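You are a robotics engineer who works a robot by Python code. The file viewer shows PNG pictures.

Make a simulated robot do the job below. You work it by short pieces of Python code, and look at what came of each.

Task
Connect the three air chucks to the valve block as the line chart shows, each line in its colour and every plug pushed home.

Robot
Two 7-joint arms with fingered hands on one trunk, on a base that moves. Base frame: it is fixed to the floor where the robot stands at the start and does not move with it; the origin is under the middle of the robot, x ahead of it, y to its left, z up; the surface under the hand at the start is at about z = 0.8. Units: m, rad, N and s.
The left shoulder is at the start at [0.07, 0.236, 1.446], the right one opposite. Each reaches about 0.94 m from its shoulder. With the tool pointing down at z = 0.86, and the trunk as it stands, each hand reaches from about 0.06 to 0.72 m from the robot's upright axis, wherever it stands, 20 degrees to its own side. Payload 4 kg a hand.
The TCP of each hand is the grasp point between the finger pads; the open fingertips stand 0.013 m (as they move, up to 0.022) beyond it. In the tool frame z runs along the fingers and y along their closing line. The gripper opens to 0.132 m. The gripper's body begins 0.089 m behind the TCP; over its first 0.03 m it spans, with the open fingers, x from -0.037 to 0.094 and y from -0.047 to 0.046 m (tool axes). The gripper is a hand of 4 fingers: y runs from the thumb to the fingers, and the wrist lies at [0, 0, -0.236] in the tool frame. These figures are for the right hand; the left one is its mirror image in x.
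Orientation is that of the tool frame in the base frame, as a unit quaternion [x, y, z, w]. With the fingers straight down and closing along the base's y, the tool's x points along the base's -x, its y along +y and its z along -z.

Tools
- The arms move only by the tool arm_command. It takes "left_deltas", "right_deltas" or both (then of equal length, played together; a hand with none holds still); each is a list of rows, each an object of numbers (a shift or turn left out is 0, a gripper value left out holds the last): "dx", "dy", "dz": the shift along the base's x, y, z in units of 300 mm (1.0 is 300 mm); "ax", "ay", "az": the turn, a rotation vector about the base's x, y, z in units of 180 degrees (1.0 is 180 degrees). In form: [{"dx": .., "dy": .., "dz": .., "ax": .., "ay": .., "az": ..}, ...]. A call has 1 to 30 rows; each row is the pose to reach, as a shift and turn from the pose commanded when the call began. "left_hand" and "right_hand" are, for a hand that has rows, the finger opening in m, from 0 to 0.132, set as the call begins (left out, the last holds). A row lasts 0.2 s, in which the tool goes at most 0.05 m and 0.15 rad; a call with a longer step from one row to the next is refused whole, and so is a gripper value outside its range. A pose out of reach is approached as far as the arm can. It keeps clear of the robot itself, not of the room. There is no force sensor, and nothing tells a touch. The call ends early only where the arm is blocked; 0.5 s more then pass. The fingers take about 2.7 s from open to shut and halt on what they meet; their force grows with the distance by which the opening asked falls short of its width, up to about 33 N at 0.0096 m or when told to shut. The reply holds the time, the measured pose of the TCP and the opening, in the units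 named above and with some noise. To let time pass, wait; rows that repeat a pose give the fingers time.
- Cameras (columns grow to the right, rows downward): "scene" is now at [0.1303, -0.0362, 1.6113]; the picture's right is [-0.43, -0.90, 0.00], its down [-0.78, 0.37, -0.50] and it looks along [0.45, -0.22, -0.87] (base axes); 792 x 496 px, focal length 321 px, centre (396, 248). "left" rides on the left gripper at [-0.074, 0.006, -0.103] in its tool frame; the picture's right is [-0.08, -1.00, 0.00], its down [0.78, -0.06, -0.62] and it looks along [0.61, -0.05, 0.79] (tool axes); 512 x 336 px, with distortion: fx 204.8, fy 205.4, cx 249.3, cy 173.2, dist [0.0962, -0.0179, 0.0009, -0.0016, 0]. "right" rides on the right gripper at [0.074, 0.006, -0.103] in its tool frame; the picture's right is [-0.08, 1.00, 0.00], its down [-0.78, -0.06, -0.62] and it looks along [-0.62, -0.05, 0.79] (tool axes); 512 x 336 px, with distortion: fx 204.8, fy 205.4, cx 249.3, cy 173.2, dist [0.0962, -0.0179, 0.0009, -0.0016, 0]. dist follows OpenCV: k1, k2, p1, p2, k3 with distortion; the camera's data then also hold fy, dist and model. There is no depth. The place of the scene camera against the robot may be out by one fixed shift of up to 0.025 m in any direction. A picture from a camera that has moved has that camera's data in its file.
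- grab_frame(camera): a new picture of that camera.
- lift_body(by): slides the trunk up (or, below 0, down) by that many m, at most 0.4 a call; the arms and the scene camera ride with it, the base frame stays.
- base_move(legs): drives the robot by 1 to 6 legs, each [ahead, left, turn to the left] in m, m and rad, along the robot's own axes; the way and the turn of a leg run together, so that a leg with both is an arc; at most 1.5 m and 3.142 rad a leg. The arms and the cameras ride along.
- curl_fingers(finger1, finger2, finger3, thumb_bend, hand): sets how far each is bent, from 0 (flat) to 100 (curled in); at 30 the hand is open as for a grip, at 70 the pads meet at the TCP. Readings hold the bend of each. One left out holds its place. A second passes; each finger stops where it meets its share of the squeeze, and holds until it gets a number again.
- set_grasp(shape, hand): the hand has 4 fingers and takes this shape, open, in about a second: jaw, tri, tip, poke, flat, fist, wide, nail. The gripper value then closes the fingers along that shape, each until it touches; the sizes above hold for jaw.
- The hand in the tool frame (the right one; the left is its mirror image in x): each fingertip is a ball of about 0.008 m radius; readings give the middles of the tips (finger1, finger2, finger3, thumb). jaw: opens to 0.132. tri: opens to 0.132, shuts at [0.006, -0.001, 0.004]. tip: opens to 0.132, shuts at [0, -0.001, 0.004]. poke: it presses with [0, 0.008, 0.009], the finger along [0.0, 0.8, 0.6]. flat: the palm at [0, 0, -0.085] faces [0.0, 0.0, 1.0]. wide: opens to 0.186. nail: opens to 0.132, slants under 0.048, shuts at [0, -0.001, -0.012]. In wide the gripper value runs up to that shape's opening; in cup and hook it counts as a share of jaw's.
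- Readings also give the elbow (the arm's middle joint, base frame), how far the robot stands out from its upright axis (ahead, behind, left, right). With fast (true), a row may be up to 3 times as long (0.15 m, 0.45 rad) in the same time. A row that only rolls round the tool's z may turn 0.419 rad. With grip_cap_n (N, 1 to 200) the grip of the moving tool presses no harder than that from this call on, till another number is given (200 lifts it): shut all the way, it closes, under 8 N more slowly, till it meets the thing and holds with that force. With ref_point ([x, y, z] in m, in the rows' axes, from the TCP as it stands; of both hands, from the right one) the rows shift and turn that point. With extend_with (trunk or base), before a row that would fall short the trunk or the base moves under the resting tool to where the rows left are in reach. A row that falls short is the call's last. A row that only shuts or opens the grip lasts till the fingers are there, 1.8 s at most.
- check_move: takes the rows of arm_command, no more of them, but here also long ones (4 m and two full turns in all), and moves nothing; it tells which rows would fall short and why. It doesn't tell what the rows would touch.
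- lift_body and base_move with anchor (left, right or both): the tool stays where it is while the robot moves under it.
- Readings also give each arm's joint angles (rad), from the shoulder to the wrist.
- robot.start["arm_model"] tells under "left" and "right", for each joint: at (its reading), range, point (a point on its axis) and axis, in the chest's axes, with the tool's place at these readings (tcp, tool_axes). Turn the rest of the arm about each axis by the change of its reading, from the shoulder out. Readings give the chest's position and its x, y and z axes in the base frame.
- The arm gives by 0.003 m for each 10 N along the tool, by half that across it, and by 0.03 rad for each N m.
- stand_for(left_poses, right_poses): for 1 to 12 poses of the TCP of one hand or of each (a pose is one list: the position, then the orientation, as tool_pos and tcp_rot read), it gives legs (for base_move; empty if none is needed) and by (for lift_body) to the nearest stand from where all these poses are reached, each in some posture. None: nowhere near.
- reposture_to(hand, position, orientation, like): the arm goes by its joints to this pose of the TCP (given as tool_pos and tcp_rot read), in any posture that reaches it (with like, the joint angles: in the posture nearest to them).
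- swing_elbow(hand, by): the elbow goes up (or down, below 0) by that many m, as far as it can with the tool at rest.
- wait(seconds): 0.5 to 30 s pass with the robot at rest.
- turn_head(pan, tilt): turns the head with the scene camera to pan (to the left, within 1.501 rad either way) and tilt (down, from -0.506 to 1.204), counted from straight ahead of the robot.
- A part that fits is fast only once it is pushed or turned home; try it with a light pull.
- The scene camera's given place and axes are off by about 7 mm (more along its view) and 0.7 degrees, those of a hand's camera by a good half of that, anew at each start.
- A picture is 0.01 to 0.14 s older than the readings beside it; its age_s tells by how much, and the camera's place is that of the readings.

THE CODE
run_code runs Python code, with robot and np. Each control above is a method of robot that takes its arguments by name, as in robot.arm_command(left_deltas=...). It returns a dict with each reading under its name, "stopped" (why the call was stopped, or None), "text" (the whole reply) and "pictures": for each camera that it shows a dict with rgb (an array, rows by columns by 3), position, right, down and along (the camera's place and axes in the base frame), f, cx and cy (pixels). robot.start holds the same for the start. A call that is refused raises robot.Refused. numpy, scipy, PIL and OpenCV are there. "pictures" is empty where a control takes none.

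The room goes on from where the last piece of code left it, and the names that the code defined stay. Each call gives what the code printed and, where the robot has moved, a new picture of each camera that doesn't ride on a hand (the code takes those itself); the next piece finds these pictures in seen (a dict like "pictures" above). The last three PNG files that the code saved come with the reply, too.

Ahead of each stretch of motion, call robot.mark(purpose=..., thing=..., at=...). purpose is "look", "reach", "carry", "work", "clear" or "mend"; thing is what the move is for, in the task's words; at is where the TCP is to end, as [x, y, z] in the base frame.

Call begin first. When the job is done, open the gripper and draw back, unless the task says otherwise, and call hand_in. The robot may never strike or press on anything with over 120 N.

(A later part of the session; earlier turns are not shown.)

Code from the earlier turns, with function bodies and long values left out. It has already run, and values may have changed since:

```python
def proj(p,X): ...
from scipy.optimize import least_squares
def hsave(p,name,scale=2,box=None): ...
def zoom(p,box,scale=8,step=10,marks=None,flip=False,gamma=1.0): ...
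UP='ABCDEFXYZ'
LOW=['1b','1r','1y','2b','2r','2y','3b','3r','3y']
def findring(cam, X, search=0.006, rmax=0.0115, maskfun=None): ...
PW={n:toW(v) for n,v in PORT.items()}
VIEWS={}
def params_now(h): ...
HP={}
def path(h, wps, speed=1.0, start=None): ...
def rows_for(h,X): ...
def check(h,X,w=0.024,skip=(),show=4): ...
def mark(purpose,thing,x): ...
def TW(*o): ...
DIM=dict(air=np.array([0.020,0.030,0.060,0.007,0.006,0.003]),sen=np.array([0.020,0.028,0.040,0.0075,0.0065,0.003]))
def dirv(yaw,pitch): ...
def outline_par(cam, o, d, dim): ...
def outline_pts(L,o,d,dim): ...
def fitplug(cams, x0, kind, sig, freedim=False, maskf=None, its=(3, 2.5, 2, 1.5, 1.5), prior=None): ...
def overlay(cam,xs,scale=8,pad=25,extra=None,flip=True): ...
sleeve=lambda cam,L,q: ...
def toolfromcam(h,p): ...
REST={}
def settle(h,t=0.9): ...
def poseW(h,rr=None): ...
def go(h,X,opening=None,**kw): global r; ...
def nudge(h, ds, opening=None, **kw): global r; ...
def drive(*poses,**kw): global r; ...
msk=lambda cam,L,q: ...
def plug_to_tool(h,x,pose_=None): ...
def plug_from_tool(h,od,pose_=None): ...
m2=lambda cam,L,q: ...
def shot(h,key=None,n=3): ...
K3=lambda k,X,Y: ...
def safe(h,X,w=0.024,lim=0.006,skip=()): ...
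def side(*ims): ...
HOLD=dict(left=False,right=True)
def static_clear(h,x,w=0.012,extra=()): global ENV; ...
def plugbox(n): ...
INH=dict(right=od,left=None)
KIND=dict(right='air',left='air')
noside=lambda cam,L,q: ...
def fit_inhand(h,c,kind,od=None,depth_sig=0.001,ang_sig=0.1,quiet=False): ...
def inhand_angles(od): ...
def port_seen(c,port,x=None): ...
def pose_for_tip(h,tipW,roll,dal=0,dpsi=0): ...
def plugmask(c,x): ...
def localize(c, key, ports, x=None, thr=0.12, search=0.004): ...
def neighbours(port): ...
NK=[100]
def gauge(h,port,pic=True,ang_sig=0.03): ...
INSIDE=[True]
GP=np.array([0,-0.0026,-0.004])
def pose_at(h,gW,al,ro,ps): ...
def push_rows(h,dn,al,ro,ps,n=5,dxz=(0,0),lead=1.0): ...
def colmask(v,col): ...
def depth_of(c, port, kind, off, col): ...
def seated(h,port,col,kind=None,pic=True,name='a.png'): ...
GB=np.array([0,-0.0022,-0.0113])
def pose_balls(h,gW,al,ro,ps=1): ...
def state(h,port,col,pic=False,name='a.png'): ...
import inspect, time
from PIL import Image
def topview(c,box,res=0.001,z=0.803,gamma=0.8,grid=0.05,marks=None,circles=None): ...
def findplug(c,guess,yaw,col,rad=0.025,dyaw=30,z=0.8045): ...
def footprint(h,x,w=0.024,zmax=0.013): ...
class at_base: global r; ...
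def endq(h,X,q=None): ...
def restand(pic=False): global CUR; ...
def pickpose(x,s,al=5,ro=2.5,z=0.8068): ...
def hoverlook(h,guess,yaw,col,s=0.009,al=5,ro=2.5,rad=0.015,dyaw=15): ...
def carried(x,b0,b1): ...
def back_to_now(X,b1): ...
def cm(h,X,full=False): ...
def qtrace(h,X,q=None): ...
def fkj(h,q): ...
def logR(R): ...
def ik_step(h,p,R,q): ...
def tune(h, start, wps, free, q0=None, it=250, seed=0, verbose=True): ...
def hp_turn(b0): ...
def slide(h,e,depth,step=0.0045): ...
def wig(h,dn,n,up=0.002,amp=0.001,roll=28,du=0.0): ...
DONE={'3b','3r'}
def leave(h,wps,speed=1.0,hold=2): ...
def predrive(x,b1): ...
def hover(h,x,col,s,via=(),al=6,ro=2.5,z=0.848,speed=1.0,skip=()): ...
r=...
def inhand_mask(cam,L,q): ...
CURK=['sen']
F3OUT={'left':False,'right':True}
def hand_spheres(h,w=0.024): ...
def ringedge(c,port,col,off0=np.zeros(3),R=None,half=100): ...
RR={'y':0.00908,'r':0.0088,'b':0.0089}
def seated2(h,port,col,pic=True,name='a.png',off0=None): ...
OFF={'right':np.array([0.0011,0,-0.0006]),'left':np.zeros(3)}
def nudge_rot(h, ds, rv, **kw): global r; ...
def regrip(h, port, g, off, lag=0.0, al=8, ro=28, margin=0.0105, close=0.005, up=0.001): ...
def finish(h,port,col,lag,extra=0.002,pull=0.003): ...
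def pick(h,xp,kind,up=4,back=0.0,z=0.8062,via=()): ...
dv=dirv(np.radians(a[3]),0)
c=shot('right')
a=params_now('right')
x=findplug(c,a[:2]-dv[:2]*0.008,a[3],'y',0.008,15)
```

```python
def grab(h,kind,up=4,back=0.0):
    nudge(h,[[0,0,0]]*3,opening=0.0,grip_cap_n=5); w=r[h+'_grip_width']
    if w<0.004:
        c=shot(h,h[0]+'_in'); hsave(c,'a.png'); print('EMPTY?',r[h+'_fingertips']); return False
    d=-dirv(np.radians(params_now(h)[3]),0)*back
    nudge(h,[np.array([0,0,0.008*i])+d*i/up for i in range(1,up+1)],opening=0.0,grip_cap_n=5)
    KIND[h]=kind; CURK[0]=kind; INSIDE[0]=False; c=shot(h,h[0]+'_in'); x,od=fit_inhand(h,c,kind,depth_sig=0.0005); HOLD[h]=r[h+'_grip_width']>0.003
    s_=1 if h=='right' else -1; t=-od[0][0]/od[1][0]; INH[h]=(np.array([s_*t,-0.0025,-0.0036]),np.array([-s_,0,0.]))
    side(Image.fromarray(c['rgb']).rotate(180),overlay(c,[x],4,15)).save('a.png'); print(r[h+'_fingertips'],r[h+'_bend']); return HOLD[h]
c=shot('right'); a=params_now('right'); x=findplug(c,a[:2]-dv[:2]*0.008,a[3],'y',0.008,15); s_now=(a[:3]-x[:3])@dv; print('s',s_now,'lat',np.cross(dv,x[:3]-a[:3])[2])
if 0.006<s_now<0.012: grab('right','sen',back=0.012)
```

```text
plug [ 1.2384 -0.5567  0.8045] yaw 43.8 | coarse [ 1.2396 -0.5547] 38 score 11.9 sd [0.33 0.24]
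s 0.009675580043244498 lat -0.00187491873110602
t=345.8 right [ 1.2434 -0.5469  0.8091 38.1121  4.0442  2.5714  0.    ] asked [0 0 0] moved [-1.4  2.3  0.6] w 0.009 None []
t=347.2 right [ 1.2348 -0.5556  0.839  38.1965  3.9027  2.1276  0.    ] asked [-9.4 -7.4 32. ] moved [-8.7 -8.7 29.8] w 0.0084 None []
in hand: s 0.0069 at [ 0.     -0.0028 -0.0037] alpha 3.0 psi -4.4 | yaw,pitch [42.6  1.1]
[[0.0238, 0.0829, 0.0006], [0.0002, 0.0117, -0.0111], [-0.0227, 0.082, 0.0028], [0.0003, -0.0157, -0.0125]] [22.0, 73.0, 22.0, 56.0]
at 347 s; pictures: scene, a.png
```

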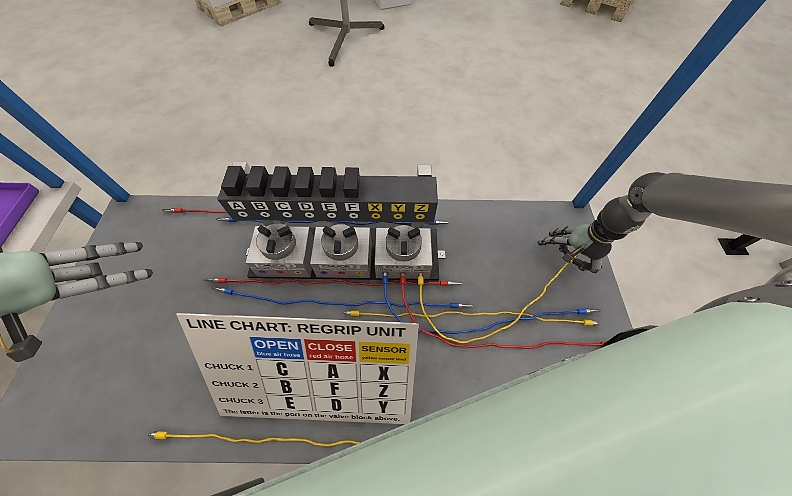

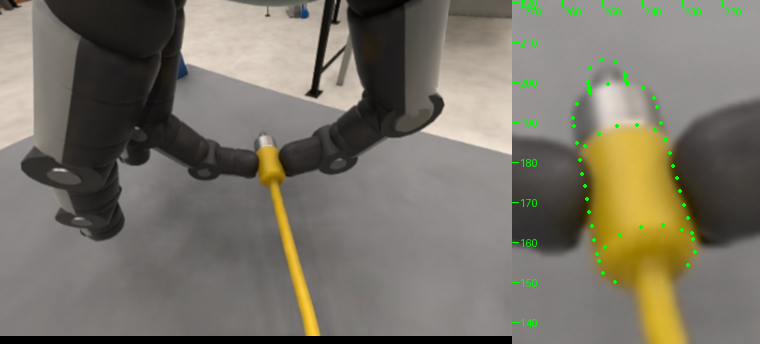

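```python
def localize(c,key,ports,x=None,thr=0.12,search=0.004):
    obs={}; mf=plugmask(c,x) if x is not None else None
    for n in ports:
        uv0=proj(c,PW[n])[0]
        if n in DONE or not(14<uv0[0]<498 and 14<uv0[1]<322): continue
        uv,d,q=findring(c,PW[n],search,maskfun=mf)
        if q<thr and np.abs(d).max()<search*1000+1.5: obs[n]=uv
    if key: VIEWS[key]['obs']=obs
    if not obs: print('no rings'); return None
    Xs=np.array([PW[n] for n in obs]); uv=np.array(list(obs.values()))
    s=least_squares(lambda t:np.r_[((proj(c,Xs-t/1000)-uv)/0.2).ravel(),t/np.array([3,1.0,1.5])],np.zeros(3))
    print('rings',list(obs),'offset mm',np.round(s.x,1),'res',np.round(np.abs(s.fun[:-3]).max()*0.2,2)); return s.x/1000
def gauge(h,port,col,pic=True,ang_sig=0.02):
    NK[0]+=1; key=h[0]+str(NK[0]); c=shot(h,key); CURK[0]=KIND[h]
    x,od=fit_inhand(h,c,KIND[h],od=INH[h],ang_sig=ang_sig,depth_sig=0.0004); INH[h]=od
    off=localize(c,key,neighbours(port),x); o0=OFF[h] if off is None else off
    o2,R_,q=ringedge(c,port,col if(port in LOW or col=='y') else 'w',o0,R=RR[col],half=100); print('edge off',np.round(o2*1000,1),round(q,2))
    if off is None or (port not in VIEWS[key]['obs'] and q<0.25): off=o2
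    OFF[h]=off; e=x[:3]+x[7]*dirv(*x[3:5])+off-PW[port]; print(key,'tip-port mm',np.round(e*1000,1))
    if pic:
        M=np.vstack([proj(c,outline_pts(outline_par(c,x[:3],dirv(*x[3:5]),x[5:]),x[:3],dirv(*x[3:5]),x[5:])[0]),proj(c,[PW[port]-off])])
        lo=np.floor(M.min(0)-16).astype(int); hi=np.ceil(M.max(0)+16).astype(int)
        side(Image.fromarray(c['rgb']).rotate(180),zoom(c,(lo[0],lo[1],hi[0],hi[1]),4,flip=True,gamma=0.7,marks=M)).save('a.png')
    return e,off,x,c
mark('carry','yellow sensor lead',PW['Y']+[0,-0.045,0])
pre=pose_for_tip('right',PW['Y']+[0,-0.012,0.0],40)
X=path('right',[(1.14,-0.60,0.93,55,3,10,0),(0.97,-0.635,1.02,76,0,27,0),tuple(pre+[0.035,-0.02,0.008,-2,0,-2,0]),tuple(pre)],speed=0.8)
if cm('right',X) and safe('right',X,0.008,lim=0.006):
    go('right',X,opening=0.0,grip_cap_n=15); r=robot.curl_fingers(finger3=0,hand='right'); REST.clear(); F3OUT['right']=True; print(r['right_fingertips'])
    e,off,x,c=gauge('right','Y','y')
```

```text
CM: every row is in reach
rows 17 ikerr 0.0 q [ 0.65  1.07 -0.98  1.99 -0.87 -0.1   0.95] elb [ 1.21 -0.73  1.3 ] | bar:f3@16 11, solenoids:f3@16 25, table:f1@0 39, postR:box@16 58
t=351.2 right [ 0.7636 -0.6027  1.0417 90.0318 -0.0001 40.1121  0.    ] err mm [0.1 1.  1.4] w 0.0072 elb [ 1.21 -0.73  1.31] q [ 0.66  1.09 -1.01  2.02 -0.85 -0.1   0.96] []
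[[0.0231, 0.078, 0.0028], [0.0005, 0.0109, -0.0102], [-0.0226, 0.0997, -0.0097], [0.0003, -0.0139, -0.0131]]
in hand: s 0.0074 at [ 0.     -0.0022 -0.0037] alpha 0.2 psi -3.1 | yaw,pitch [92.5  1.8]
rings ['E', 'Y', 'Z'] offset mm [ 1.1 -1.4 -0.2] res 0.07
edge off [ 0.  -1.4 -1.8] 0.49
r145 tip-port mm [ -0.2 -13.    2.4]
at 352 s; pictures: scene, a.png
```

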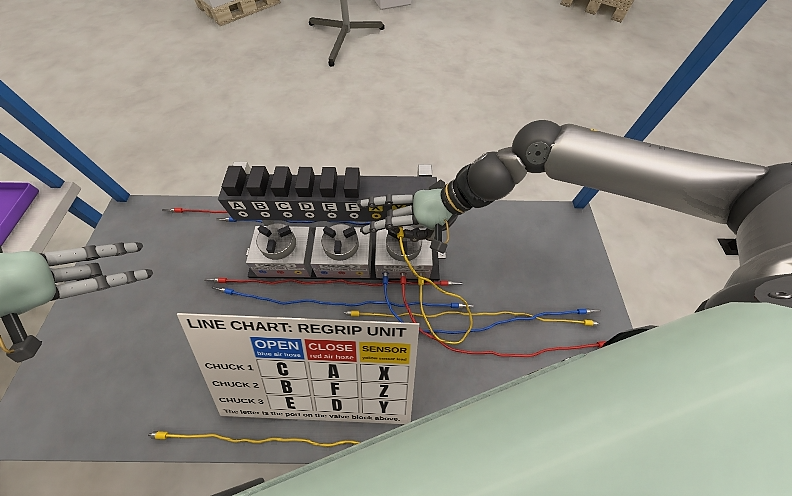

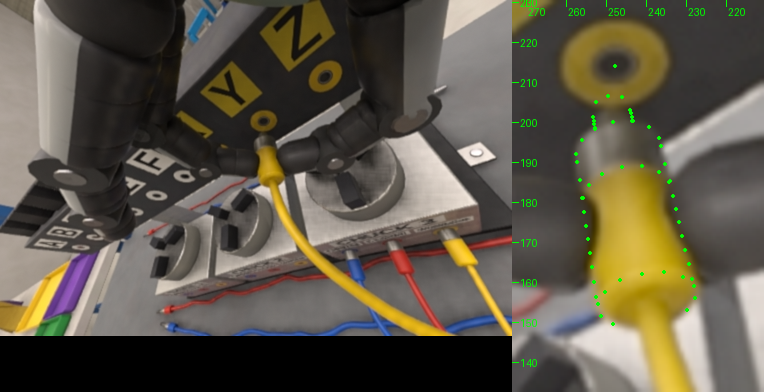

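```python
zoom(c,(20,50,190,125),8,flip=True,gamma=0.8).save('b.png')
mark('work','yellow sensor lead',PW['Y']+[0,-0.025,0])
def aim(h,port,dist,roll):
    b=pose_for_tip(h,PW[port]-OFF[h]+[0,-dist,0],roll); a=params_now(h); a=np.r_[a[:6],HP[h][3]]
    go(h,np.array([a+(b-a)*0.5,a+(b-a)*0.9,b]))
aim('right','Y',0.002,40); e,off,x,c=gauge('right','Y','y')
```

```text
t=353.3 right [ 0.7642 -0.5939  1.0382 89.9799  0.3311 40.0269 -3.0532] err mm [ 1.6 -2.1 -2.1] w 0.0815 elb [ 1.21 -0.73  1.31] q [ 0.66  1.07 -1.    1.99 -0.86 -0.1   1.  ] []
in hand: s 0.0068 at [ 0.     -0.0023 -0.0037] alpha 1.6 psi -3.2 | yaw,pitch [90.9 -0.8]
rings ['E', 'F', 'Y', 'Z'] offset mm [-0.6  0.9  1.2] res 0.23
edge off [-1.4  0.9 -0.4] 0.47
r146 tip-port mm [-0.5 -1.2 -1.3]
at 353 s; pictures: scene, b.png, a.png
```

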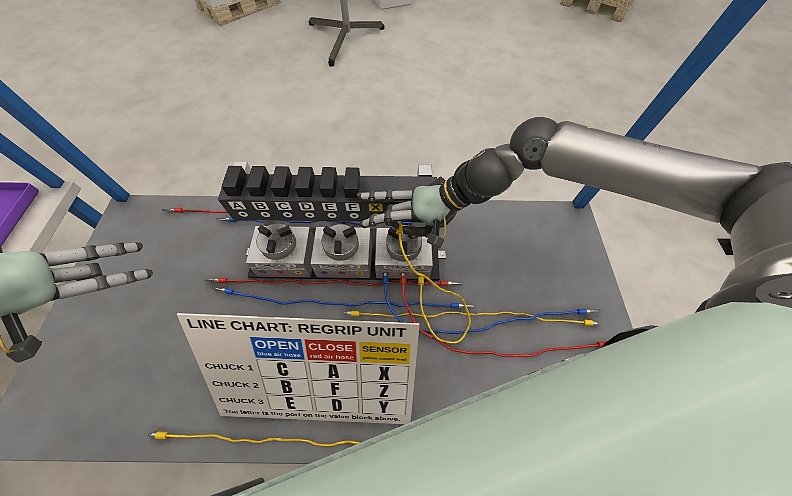

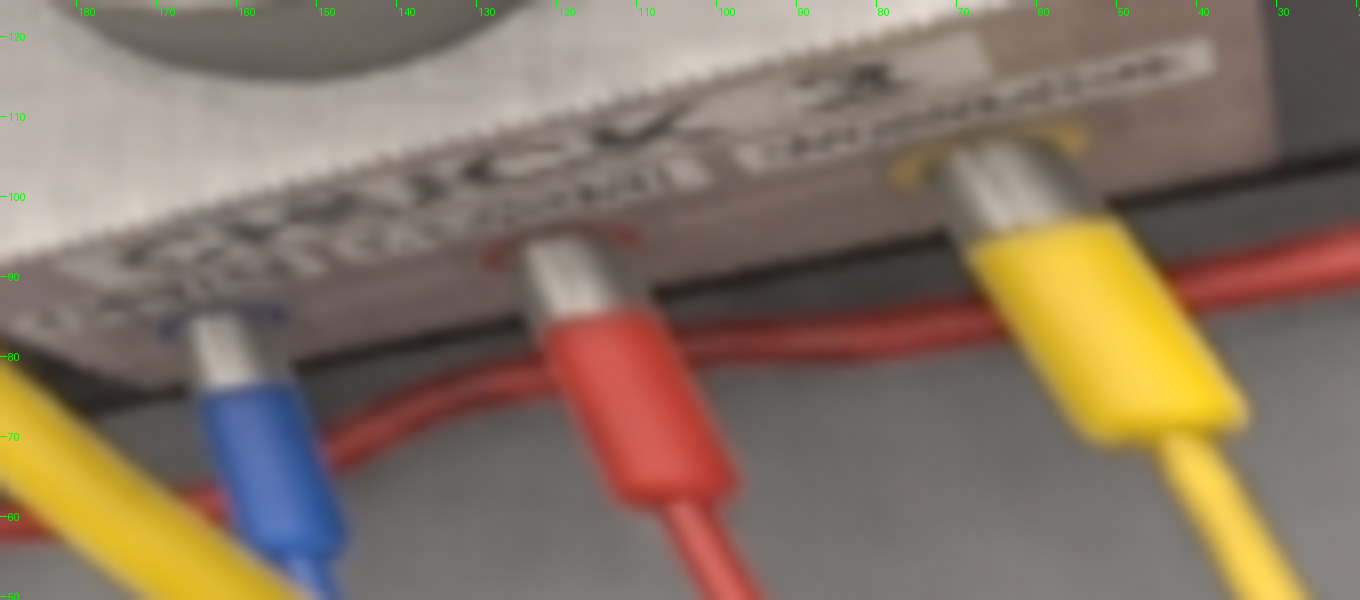

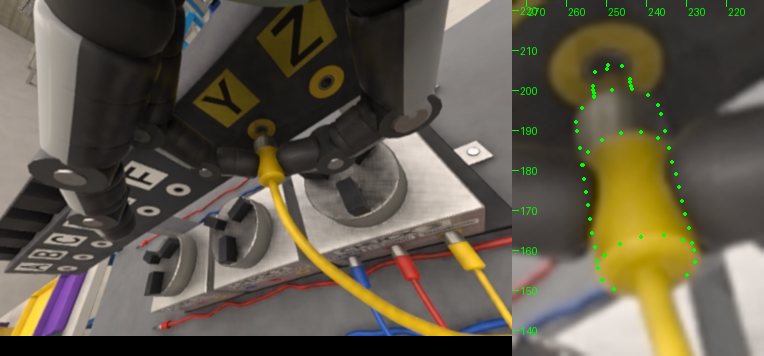

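```python
def seated2(h,port,col,pic=True,name='a.png'):
    kind='sen' if col=='y' else 'air'; NK[0]+=1; key=h[0]+str(NK[0]); c=shot(h,key); q0=0
    if port in LOW: off,_,q0=ringedge(c,port,col,OFF[h]*[1,0,1],R=RR[col],half=85)
    else:
        x=np.r_[PW[port]+[0,-0.04,0],np.pi/2,0,DIM[kind]]; x[6]=0.03; x[7]=0.04
        off=localize(c,key,[n for n in UP if n!=port],x)
        if off is None: off=OFF[h]
    OFF[h]=off
    g,q=depth_of(c,port,kind,off,col); x=np.r_[PW[port]-off+[0,-g-DIM[kind][1],0],np.pi/2,0,DIM[kind]]; p,R=poseW(h)
    print(key,port,'off',np.round(off*1000,1),round(q0,2),'gap mm',round(g*1000,1),'q',round(q,2),'| G',np.round((p+R@GP+off-PW[port])*1000,1),'balls',np.round((p+R@GB+off-PW[port])*1000,1))
    if pic:
        L=outline_par(c,x[:3],dirv(*x[3:5]),x[5:]); an=np.linspace(0,6.28,16); M=np.vstack([proj(c,outline_pts(L[L[:,0]<2],x[:3],dirv(*x[3:5]),x[5:])[0]),proj(c,PW[port]-off+0.009*np.c_[np.cos(an),0*an,np.sin(an)])])
        lo=np.floor(M.min(0)-12).astype(int); hi=np.ceil(M.max(0)+12).astype(int); bx=(lo[0],lo[1],hi[0],hi[1])
        side(zoom(c,bx,6,flip=True,gamma=0.6),zoom(c,bx,6,flip=True,gamma=0.6,marks=M)).save(name)
    return g,off,c
def slide(h,e,depth,step=0.0045):
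    tot=depth-e[1]; n=int(np.ceil(tot/step)); lat=np.array([-e[0],0,-e[2]])
    ds=([lat] if e[1]>-0.004 else [])+[lat*(1 if e[1]>-0.004 else min(1,(i+1)/2))+[0,tot*(i+1)/n,0] for i in range(n)]
    p0,R0=poseW(h); nudge(h,ds); INSIDE[0]=True; p1,R1=poseW(h); return tot-(p1+R1@GP-p0-R0@GP)[1]
lag=slide('right',e,0.009,0.003); g,off,c=seated2('right','Y','y'); print(lag)
```

```text
t=354.6 right [ 0.763  -0.5845  1.0408 90.0484  0.3395 40.0761 -3.0532] asked [ 0.5 10.2  1.3] moved [-1.2  9.5  2.6] w 0.0814 None []
rings ['E', 'F', 'Z'] offset mm [ 0.8 -0.1 -0.7] res 0.15
r147 Y off [ 0.8 -0.1 -0.7] 0 gap mm 3.6 q 0.44 | G [  0.7 -24.9   0. ] balls [  5.1 -25.    5.9]
0.0007550000408634277
at 355 s; pictures: scene, a.png
```

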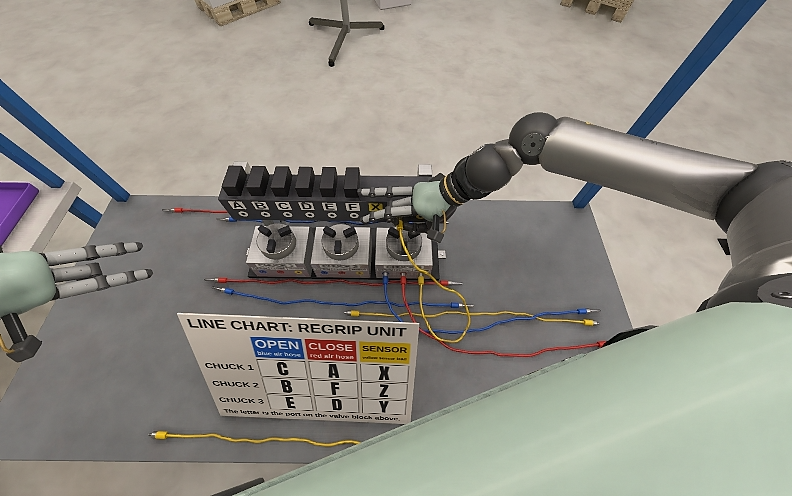

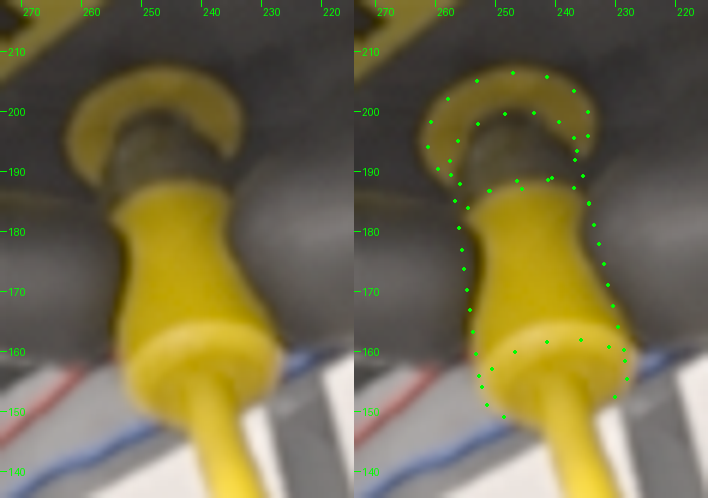

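```python
p0,R0=poseW('right'); nudge('right',wig('right',0.0045,5,up=0.0,amp=0.0007,roll=40)); p1,R1=poseW('right'); lag+=0.0045-(p1+R1@GP-p0-R0@GP)[1]
g,off,c=seated2('right','Y','y'); print(lag)
```

```text
t=356.4 right [ 0.7629 -0.5824  1.0403 90.0991  0.4118 40.0046 -3.0532] asked [0.  4.5 0. ] moved [-0.1  2.1 -0.5] w 0.0811 None []
rings ['F', 'Z'] offset mm [ 0.9 -0.4 -0.8] res 0.05
r148 Y off [ 0.9 -0.4 -0.8] 0 gap mm 3.2 q 0.49 | G [  0.6 -23.1  -0.6] balls [  5.  -23.1   5.3]
0.003138575020097953
at 356 s; pictures: scene, a.png
```

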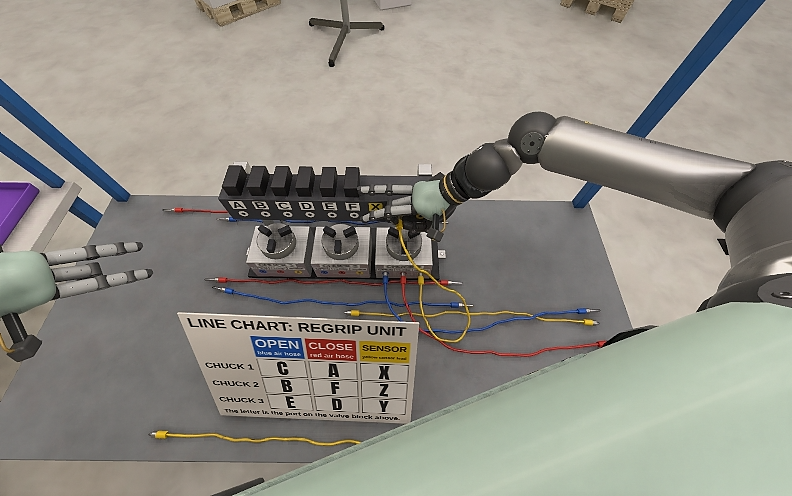

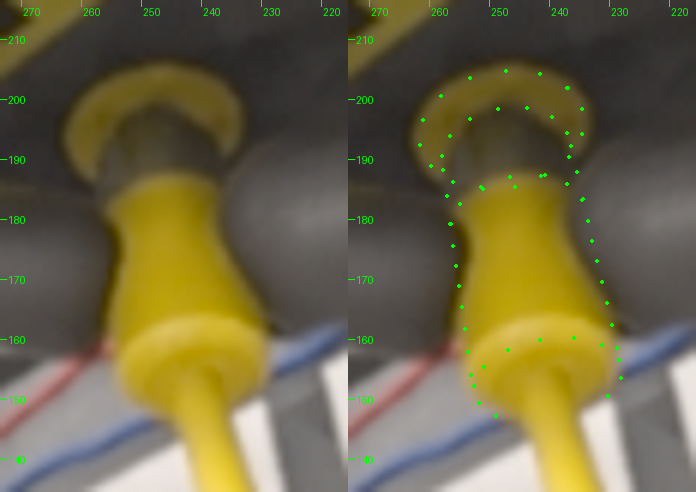

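```python
regrip('right','Y',g,off,lag=lag,ro=32,close=0.0015,up=0.0005); g,off,c=seated2('right','Y','y'); print(r['right_fingertips'])
```

```text
t=357.3 right [ 0.7632 -0.5826  1.0404 90.0355  0.4644 40.0448 -3.0532] asked [ 0.  -3.1  0. ] moved [ 0.3 -0.2  0.1] w 0.0806 None []
t=359.9 right [ 0.759  -0.6013  1.0368 89.9785  8.0799 32.036   1.    ] err mm [1.2 0.7 1.4] w 0.0183 elb [ 1.19 -0.72  1.3 ] q [ 0.7   1.02 -1.04  2.1  -0.93 -0.4   1.05] []
t=361.8 right [ 0.7585 -0.6017  1.037  90.0128  8.0757 32.0402  1.    ] asked [0 0 0] moved [-0.4 -0.4  0.2] w 0.0 None []
rings ['A', 'B', 'E', 'F', 'Z'] offset mm [-0.5 -0.6 -1. ] res 0.13
r149 Y off [-0.5 -0.6 -1. ] 0 gap mm 9.2 q 0.37 | G [ -4.1 -41.6  -4.4] balls [ -0.6 -42.7   1.9]
[[0.0228, 0.0886, -0.0023], [0.0, 0.0029, -0.0119], [-0.0225, 0.0891, -0.002], [-0.0009, -0.0122, -0.0126]]
at 362 s; pictures: scene, a.png
```

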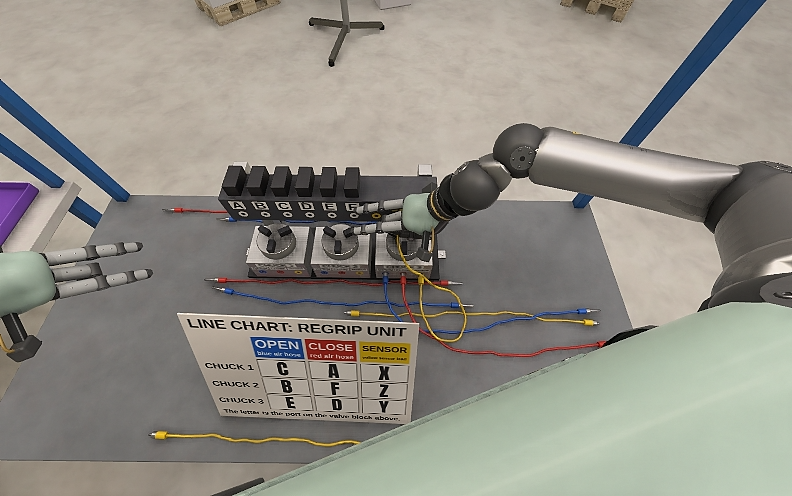

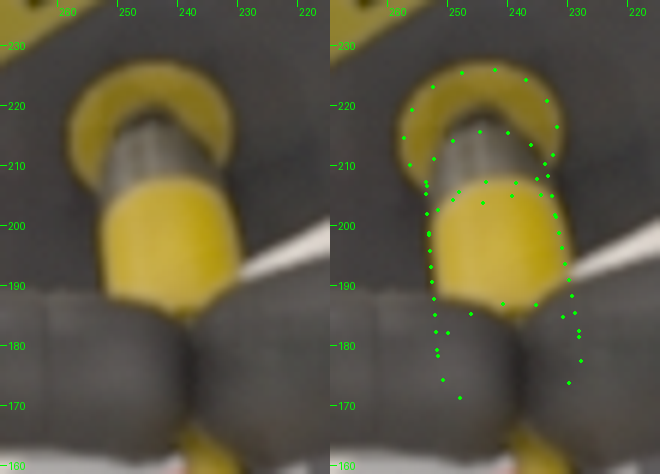

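```python
def fit_socket(h,c,port,kind,g0,off,rear=True):
    L_=DIM[kind][1]; H=PW[port]-off
    def prior(y):
        d=dirv(*y[3:5]); t=(H[1]+0.0005-y[1])/d[1]; q=y[:3]+t*d; return [(q[0]-H[0])/0.0003,(q[2]-H[2])/0.0003]
    def mk(cam,L,q):
        w=np.where(L[:,0]==2,0,np.where(L[:,3]==1,1.0,0.6))
        if not rear: w=w*np.where((L[:,0]==0)&(L[:,1]<0.3),0,1)
        return w
    out=[]
    for pit in(0,0.1,0.2):
        d=dirv(np.pi/2,pit); x0=np.r_[H-d*(g0-pit*0.018+L_),np.pi/2,pit]; x,sd=fitplug([c],x0,kind,[.01,.01,.01,.2,.2],maskf=mk,prior=prior,its=(3,2,1.5,1.5)); d=dirv(*x[3:5])
        print('gap',round(((H-x[:3])@d-L_)*1000,1),'yaw,pitch',np.round(np.degrees(x[3:5]),1),'+-',np.round(np.degrees(sd[3:5]),1),'rear',np.round((x[:3]-H)*1000,1)); out.append(x)
    return out
xs_=fit_socket('right',c,'Y','sen',g,off,rear=False)
side(zoom(c,(215,130,275,235),8,flip=True,gamma=0.55),overlay(c,[xs_[1]],8,22)).save('a.png')
```

```text
gap 7.4 yaw,pitch [90.3  2.9] +- [1.  1.9] rear [  0.2 -36.3  -1.8]
gap 7.2 yaw,pitch [90.1  3.2] +- [1.  1.9] rear [  0.  -36.1  -2. ]
gap 7.1 yaw,pitch [90.   3.4] +- [1.1 1.9] rear [ -0.  -36.   -2.1]
at 362 s; pictures: a.png
```

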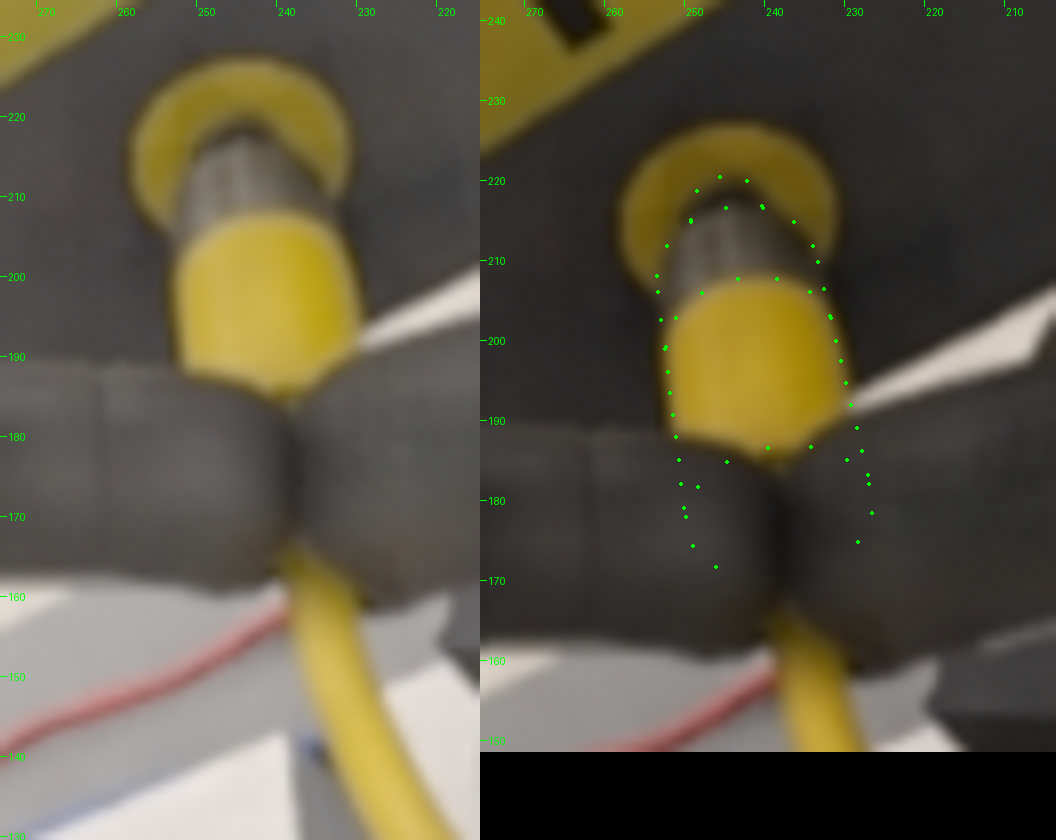

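```python
mark('mend','yellow sensor lead',PW['Y']+[0,-0.04,0])
def hax(h):
    p,R=poseW(h); ey=R[:,1]*[1,0,1]; ez=-R[:,2]*[1,0,1]; return ey/np.linalg.norm(ey),ez/np.linalg.norm(ez)
ey,ez=hax('right')
nudge('right',[-ey*0.001,-ey*0.002,-ey*0.003-ez*0.002,-ey*0.003-ez*0.0045,-ey*0.003-ez*0.007],opening=0.0065); print(r['right_fingertips'])
g,off,c=seated2('right','Y','y',pic=False); xs_=fit_socket('right',c,'Y','sen',g,off)
side(zoom(c,(215,140,275,245),7,flip=True,gamma=0.55),overlay(c,[xs_[1]],7,22)).save('a.png')
```

```text
t=363.9 right [ 0.7566 -0.6009  1.0275 90.0159  8.0672 32.0388  1.    ] asked [-1.2  0.  -7.5] moved [-2.   0.8 -9.4] w 0.0081 None []
[[0.0224, 0.1018, -0.0118], [-0.0001, 0.0128, -0.0113], [-0.0219, 0.0999, -0.0099], [-0.0001, -0.0141, -0.0129]]
rings ['B', 'C', 'D', 'E', 'F', 'Z'] offset mm [ 1.  -0.1  0.8] res 0.21
r150 Y off [ 1.  -0.1  0.8] 0 gap mm 10.8 q 0.39 | G [ -4.7 -40.2 -12. ] balls [ -1.2 -41.2  -5.7]
gap 6.9 yaw,pitch [89.2  5.3] +- [0.5 0.8] rear [ -0.5 -35.8  -3.4]
gap 6.9 yaw,pitch [89.3  5.4] +- [0.6 0.7] rear [ -0.5 -35.7  -3.4]
gap 6.8 yaw,pitch [89.2  5.4] +- [0.6 0.8] rear [ -0.5 -35.7  -3.5]
at 364 s; pictures: scene, a.png
```

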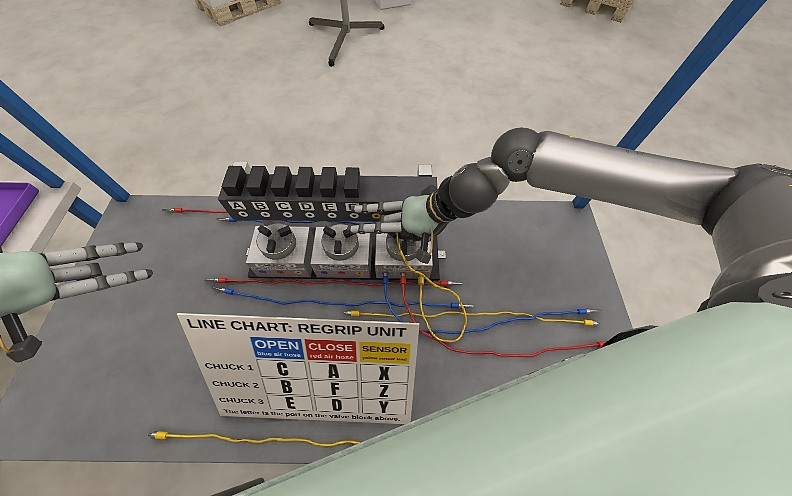

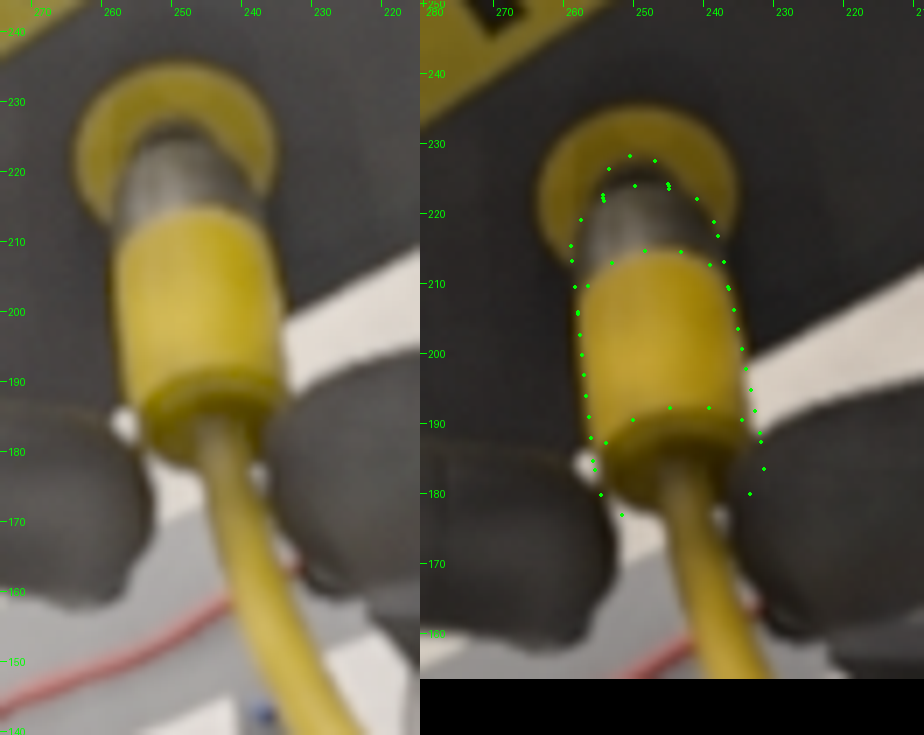

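```python
nudge('right',[-ez*0.001]*3,opening=0.002); print(r['right_fingertips'])
def look_in(h,port,col,rear=True):
    g,off,c=seated2(h,port,col,pic=False); xs_=fit_socket(h,c,port,'sen' if col=='y' else 'air',g,off,rear)
    side(zoom(c,(215,140,275,245),6,flip=True,gamma=0.55),overlay(c,[xs_[1]],6,20)).save('a.png'); return g,off,c,xs_[1]
g,off,c,xf=look_in('right','Y','y')
```

```text
t=365.6 right [ 0.7555 -0.6017  1.0273 89.8583  7.9263 32.0256  1.    ] asked [-0.5  0.  -0.8] moved [-1.  -0.8 -0.3] w 0.0006 None []
[[0.0225, 0.0881, -0.0016], [0.0001, 0.0041, -0.0104], [-0.0233, 0.0889, -0.0004], [-0.0005, -0.0116, -0.0123]]
rings ['B', 'F', 'Z'] offset mm [ 1.  -0.2  0.1] res 0.16
r151 Y off [ 1.  -0.2  0.1] 0 gap mm 10.2 q 0.37 | G [ -5.6 -41.2 -13.1] balls [ -2.1 -42.2  -6.7]
gap 7.3 yaw,pitch [89.3  4.5] +- [0.5 0.7] rear [ -0.4 -36.1  -2.9]
gap 7.2 yaw,pitch [89.3  4.5] +- [0.5 0.8] rear [ -0.5 -36.1  -2.9]
gap 7.2 yaw,pitch [89.3  4.5] +- [0.5 0.8] rear [ -0.5 -36.1  -2.9]
at 366 s; pictures: scene, a.png
```

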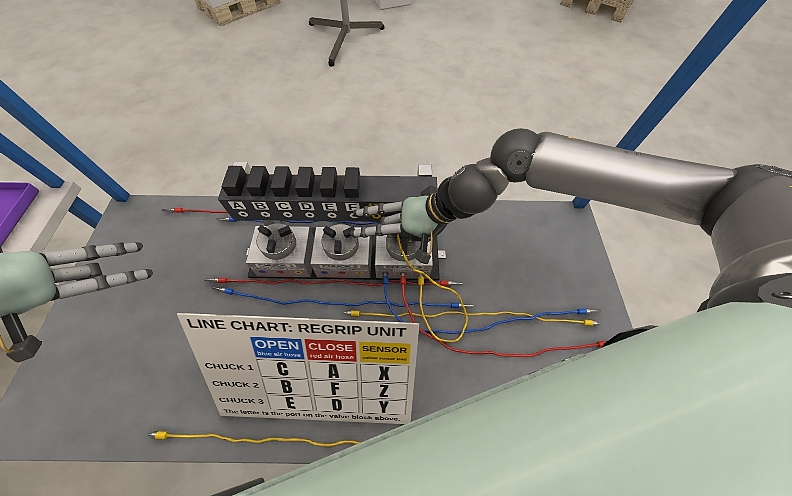

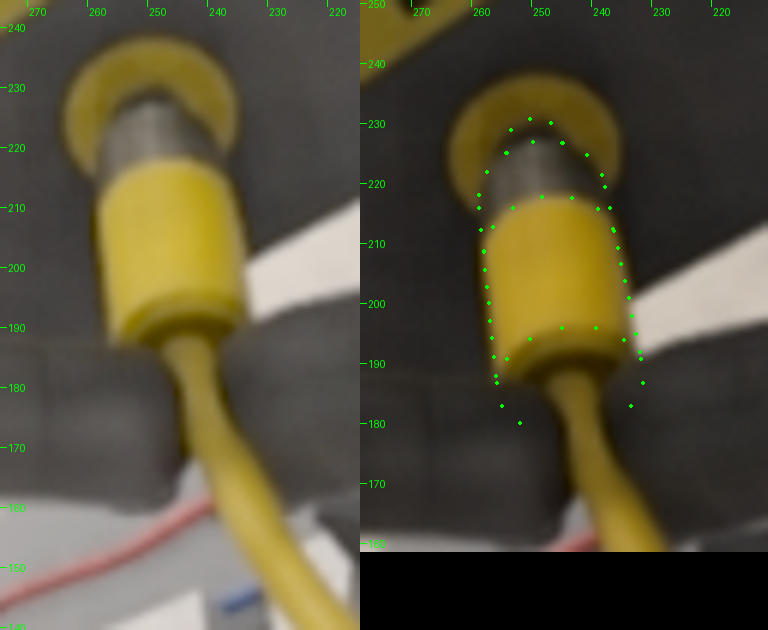

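```python
mark('work','yellow sensor lead',PW['Y']+[0,-0.036,0])
nudge('right',[[0.0004,0.0007,0.0015],[0.0008,0.0018,0.003],[0.001,0.004,0.004],[0.001,0.0065,0.0043],[0.001,0.009,0.0045]]); print(r['right_fingertips'])
g,off,c,xf=look_in('right','Y','y')
```

```text
t=367.1 right [ 0.7561 -0.5972  1.0317 89.9768  7.9291 32.0546  1.    ] asked [1.  9.  4.5] moved [0.6 4.5 4.4] w 0.0 None []
[[0.0231, 0.0802, 0.0031], [-0.0004, 0.0053, -0.0128], [-0.0232, 0.0873, 0.0007], [-0.0007, -0.0112, -0.0135]]
rings ['B', 'C', 'F', 'Z'] offset mm [ 0.9  0.2 -0.7] res 0.12
r152 Y off [ 0.9  0.2 -0.7] 0 gap mm 2.4 q 0.36 | G [ -5.2 -36.4  -9.4] balls [ -1.7 -37.4  -3.1]
gap 1.3 yaw,pitch [88.7 -1. ] +- [0.6 0.7] rear [ -0.8 -30.3   0.6]
gap 0.2 yaw,pitch [86.   4.1] +- [0.9 0.9] rear [ -2.1 -29.1  -2.1]
gap 0.1 yaw,pitch [86.   4.2] +- [0.9 0.9] rear [ -2.1 -29.   -2.1]
at 367 s; pictures: scene, a.png
```

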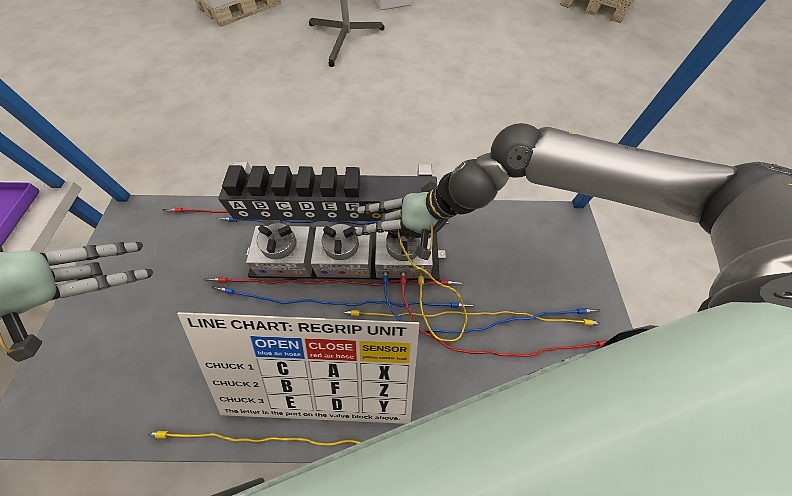

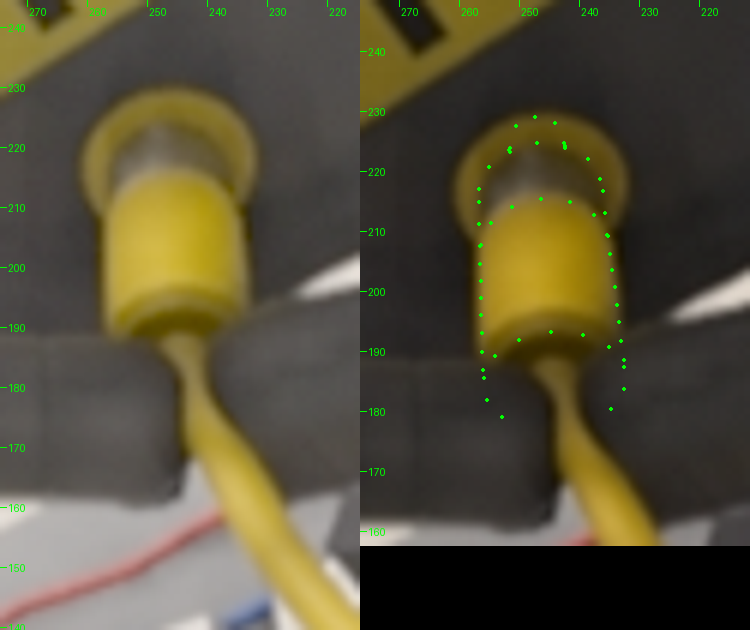

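```python
nudge('right',wig('right',0.005,5,up=0.0008,amp=0.0007,du=0.0005,roll=32)); g,off,c=seated2('right','Y','y'); print(r['right_fingertips'])
```

```text
t=368.4 right [ 0.7574 -0.5954  1.0315 90.0534  7.8666 31.9783  1.    ] asked [0.5 5.  0.8] moved [ 1.3  1.8 -0.1] w 0.0 None []
rings ['B', 'C', 'F', 'Z'] offset mm [ 0.2 -0.3 -0.3] res 0.19
r153 Y off [ 0.2 -0.3 -0.3] 0 gap mm 1.0 q 0.33 | G [ -4.6 -35.   -9.2] balls [ -1.1 -36.1  -2.9]
[[0.0225, 0.0779, 0.0039], [-0.0004, 0.0053, -0.0128], [-0.0232, 0.0873, 0.0007], [-0.0007, -0.0112, -0.0135]]
at 368 s; pictures: scene, a.png
```

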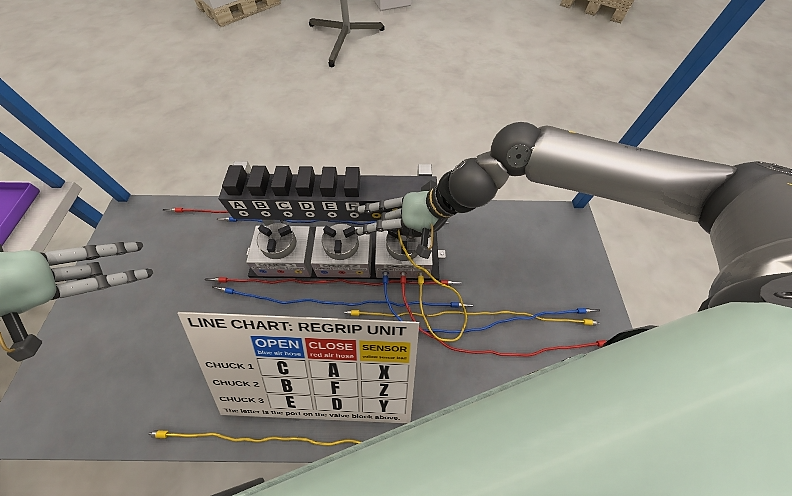

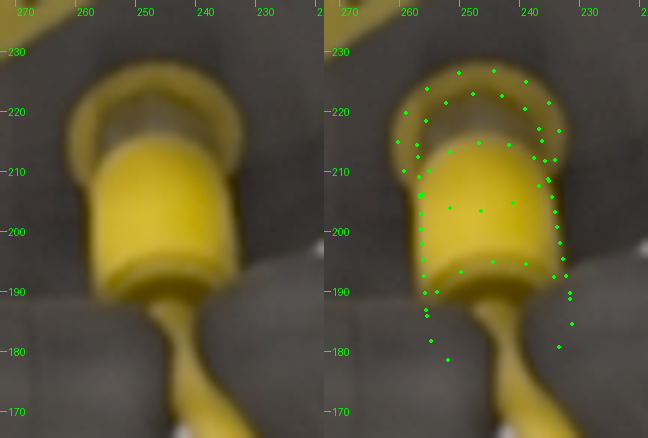

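```python
g,off,c=finish('right','Y','y',0.0077,pull=0.002)
```

```text
t=369.1 right [ 0.7572 -0.5953  1.0313 90.0767  7.829  31.9543  1.    ] asked [0. 2. 0.] moved [-0.1  0.1 -0.3] w 0.0 None []
t=370.2 right [ 0.7575 -0.5961  1.0332 89.9262  8.1193 32.0232  1.    ] asked [  0.  -11.7  -1. ] moved [ 0.3 -0.8  1.9] w 0.0001 None []
rings ['B', 'C', 'F', 'Z'] offset mm [ 0.1 -0.6 -1.1] res 0.25
r154 Y off [ 0.1 -0.6 -1.1] 0 gap mm 1.4 q 0.25 | G [ -4.6 -35.9  -8.3] balls [ -1.1 -36.9  -1.9]
at 370 s; pictures: scene, a.png
```

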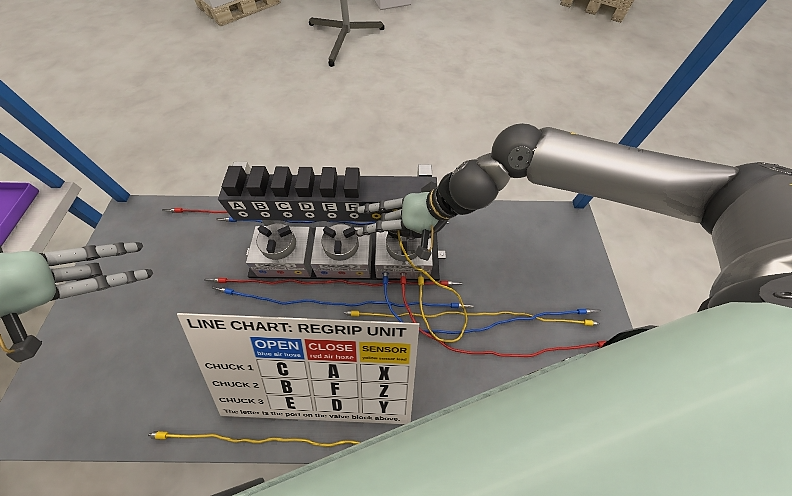

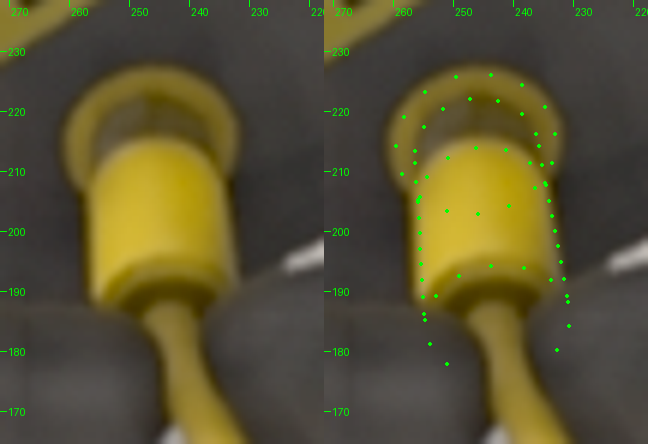

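```python
DONE.add('Y'); INSIDE[0]=False; HOLD['right']=False; INH['right']=None
def go2(XL,XR,left=None,right=None,**kw):
    global r
    n=max(len(XL),len(XR)); assert n<=30
    pad=lambda X:np.array([np.interp(np.linspace(0,len(X)-1,n),np.arange(len(X)),X[:,j]) for j in range(7)]).T if len(X)<n else X
    XL,XR=pad(np.array(XL)),pad(np.array(XR)); a=dict(left_deltas=rows_for('left',XL),right_deltas=rows_for('right',XR))
    if left is not None: a['left_hand']=left
    if right is not None: a['right_hand']=right
    r=robot.arm_command(**a,**kw); REST.clear(); time.sleep(0.9)
    for h,X in(('left',XL),('right',XR)):
        HP[h]=X[-1][3:].copy(); print(f"t={r['time_s']}",h,np.round(params_now(h),3),'err',np.round((params_now(h)-X[-1])[:3]*1000,1),'q',np.round(r[h+'_joint angles'],2))
    print(r['stopped'])
B1_=(0.58,-1.15,90)
tR=predrive((0.98,-0.70,1.19,90,15,5,0),B1_); tL=predrive((0.22,-0.88,1.10,160,5,3,0),B1_); print(tR,tL)
XR=leave('right',[(0.82,-0.62,1.13,92,10,22,0),tR]); XL=path('left',[tL],start=np.r_[params_now('left')[:6],6]); check('right',XR); check('left',XL); cm('right',XR)
qL=endq('left',XL)
rest0=dict(REST)
with at_base(*B1_,q={'left':qL}):
    st=(0.22,-0.88,1.10,160,5,3,0)
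    X1=path('left',[(0.255,-0.975,0.90,180,4,2.5,0),(0.255,-0.98,0.807,180,4,2.5,0)],start=st); check('left',X1,skip=('table',))
    r['left_joint angles']=endq('left',X1); HOLD['left']=True; KIND['left']='sen'; INH['left']=(np.array([-0.007,-0.0025,-0.0036]),np.array([1,0,0.]))
    wps=[(0.22,-0.97,0.90,175,8,3,0),(0.08,-0.86,1.12,145,25,5,0),(0.05,-0.76,1.35,110,45,5,0),(0.08,-0.72,1.48,92,55,5,0)]
    W2=tune('left',X1[-1],wps,[(5,3,3),(20,15,15),(20,15,15),(15,10,15)],it=120); X2=path('left',W2,start=X1[-1]); check('left',X2[2:],0.008)
    r['left_joint angles']=endq('left',X2); pre=pose_for_tip('left',PW['2y']+[0,-0.012,0.0],34)
    wps=[(0.09,-0.73,1.41,88,52,5,0),(0.14,-0.72,1.29,75,40,10,0),(0.30,-0.68,1.10,58,15,14,0),(0.50,-0.68,0.95,66,3,22,0),tuple(pre+[-0.015,-0.016,0.025,-5,0,-2,0]),tuple(pre)]
    W3=tune('left',X2[-1],wps,[(10,10,15),(10,10,15),(8,8,10),(5,4,5),(0,0,0),(0,0,0)],it=100); X3=path('left',W3,start=X2[-1]); check('left',X3,0.008,show=6); HOLD['left']=False
cm('left',np.vstack([XL[::2],back_to_now(np.vstack([X1,X2,X3]),B1_)]))
```

```text
[  1.0007  -0.5406   1.19   110.0938  15.       5.       0.    ] [  0.3488  -0.9707   1.1    180.0938   5.       3.       0.    ]
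rows 11 ikerr 0.0002 q [ 1.5   1.47 -1.37  2.14 -1.43 -0.03  0.69] elb [ 1.27 -0.77  1.45] | bar:f3@0 6, solenoids:f3@0 19, postR:box@0 69, jaw:thumb@0 71
rows 11 ikerr 0.0299 q [ 1.72  1.52 -1.95  2.46 -1.44 -0.17  2.15] elb [ 0.19 -1.19  1.44] | chart:f1@5 47, gusset:f1@8 123, bar:f3@0 175, solenoids:f3@0 182
CM: every row is in reach
rows 9 ikerr 0.0325 q [-0.64  0.9  -0.39  2.   -0.52 -0.96  1.34] elb [ 0.08 -1.19  1.25] | chart:cam@8 64, chartbase:f1@8 84, gusset:cam@5 126, bar:f1@0 260
cost 0.15 its 119
[[175, 6, 1], [155, 12, -10], [108, 30, 0], [87, 54, 6]]
rows 19 ikerr 0.0002 q [ 1.07  2.22 -0.63  2.18 -0.78  0.38  0.53] elb [ 0.06 -1.24  1.56] | table:plug@0 102, chart:f1@0 118, gusset:cam@0 157, chartbase:f1@0 157
cost 0.05 its 99
[[88, 52, 6], [75, 42, 10], [59, 16, 16], [66, 4, 23], [85, 0, 32], [90, 0, 34]]
rows 22 ikerr 0.0001 q [ 0.67  0.19 -1.11  1.05 -0.92 -0.28  0.33] elb [ 0.31 -0.85  1.18] | blocks:plug@21 12, jaw:box@21 19, chuck:palm@21 21, chart:cam@14 26, table:thumb@21 29, plate:plug@21 35
CM: left hand would fall short: row 3, 4, 5, 6 (row 3: joint 4, 5 at its end (1 is at the shoulder); short by 0.043 m and 0.227 rad; another posture of the arm reaches the last pose; with extend
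at 370 s; pictures: scene
```

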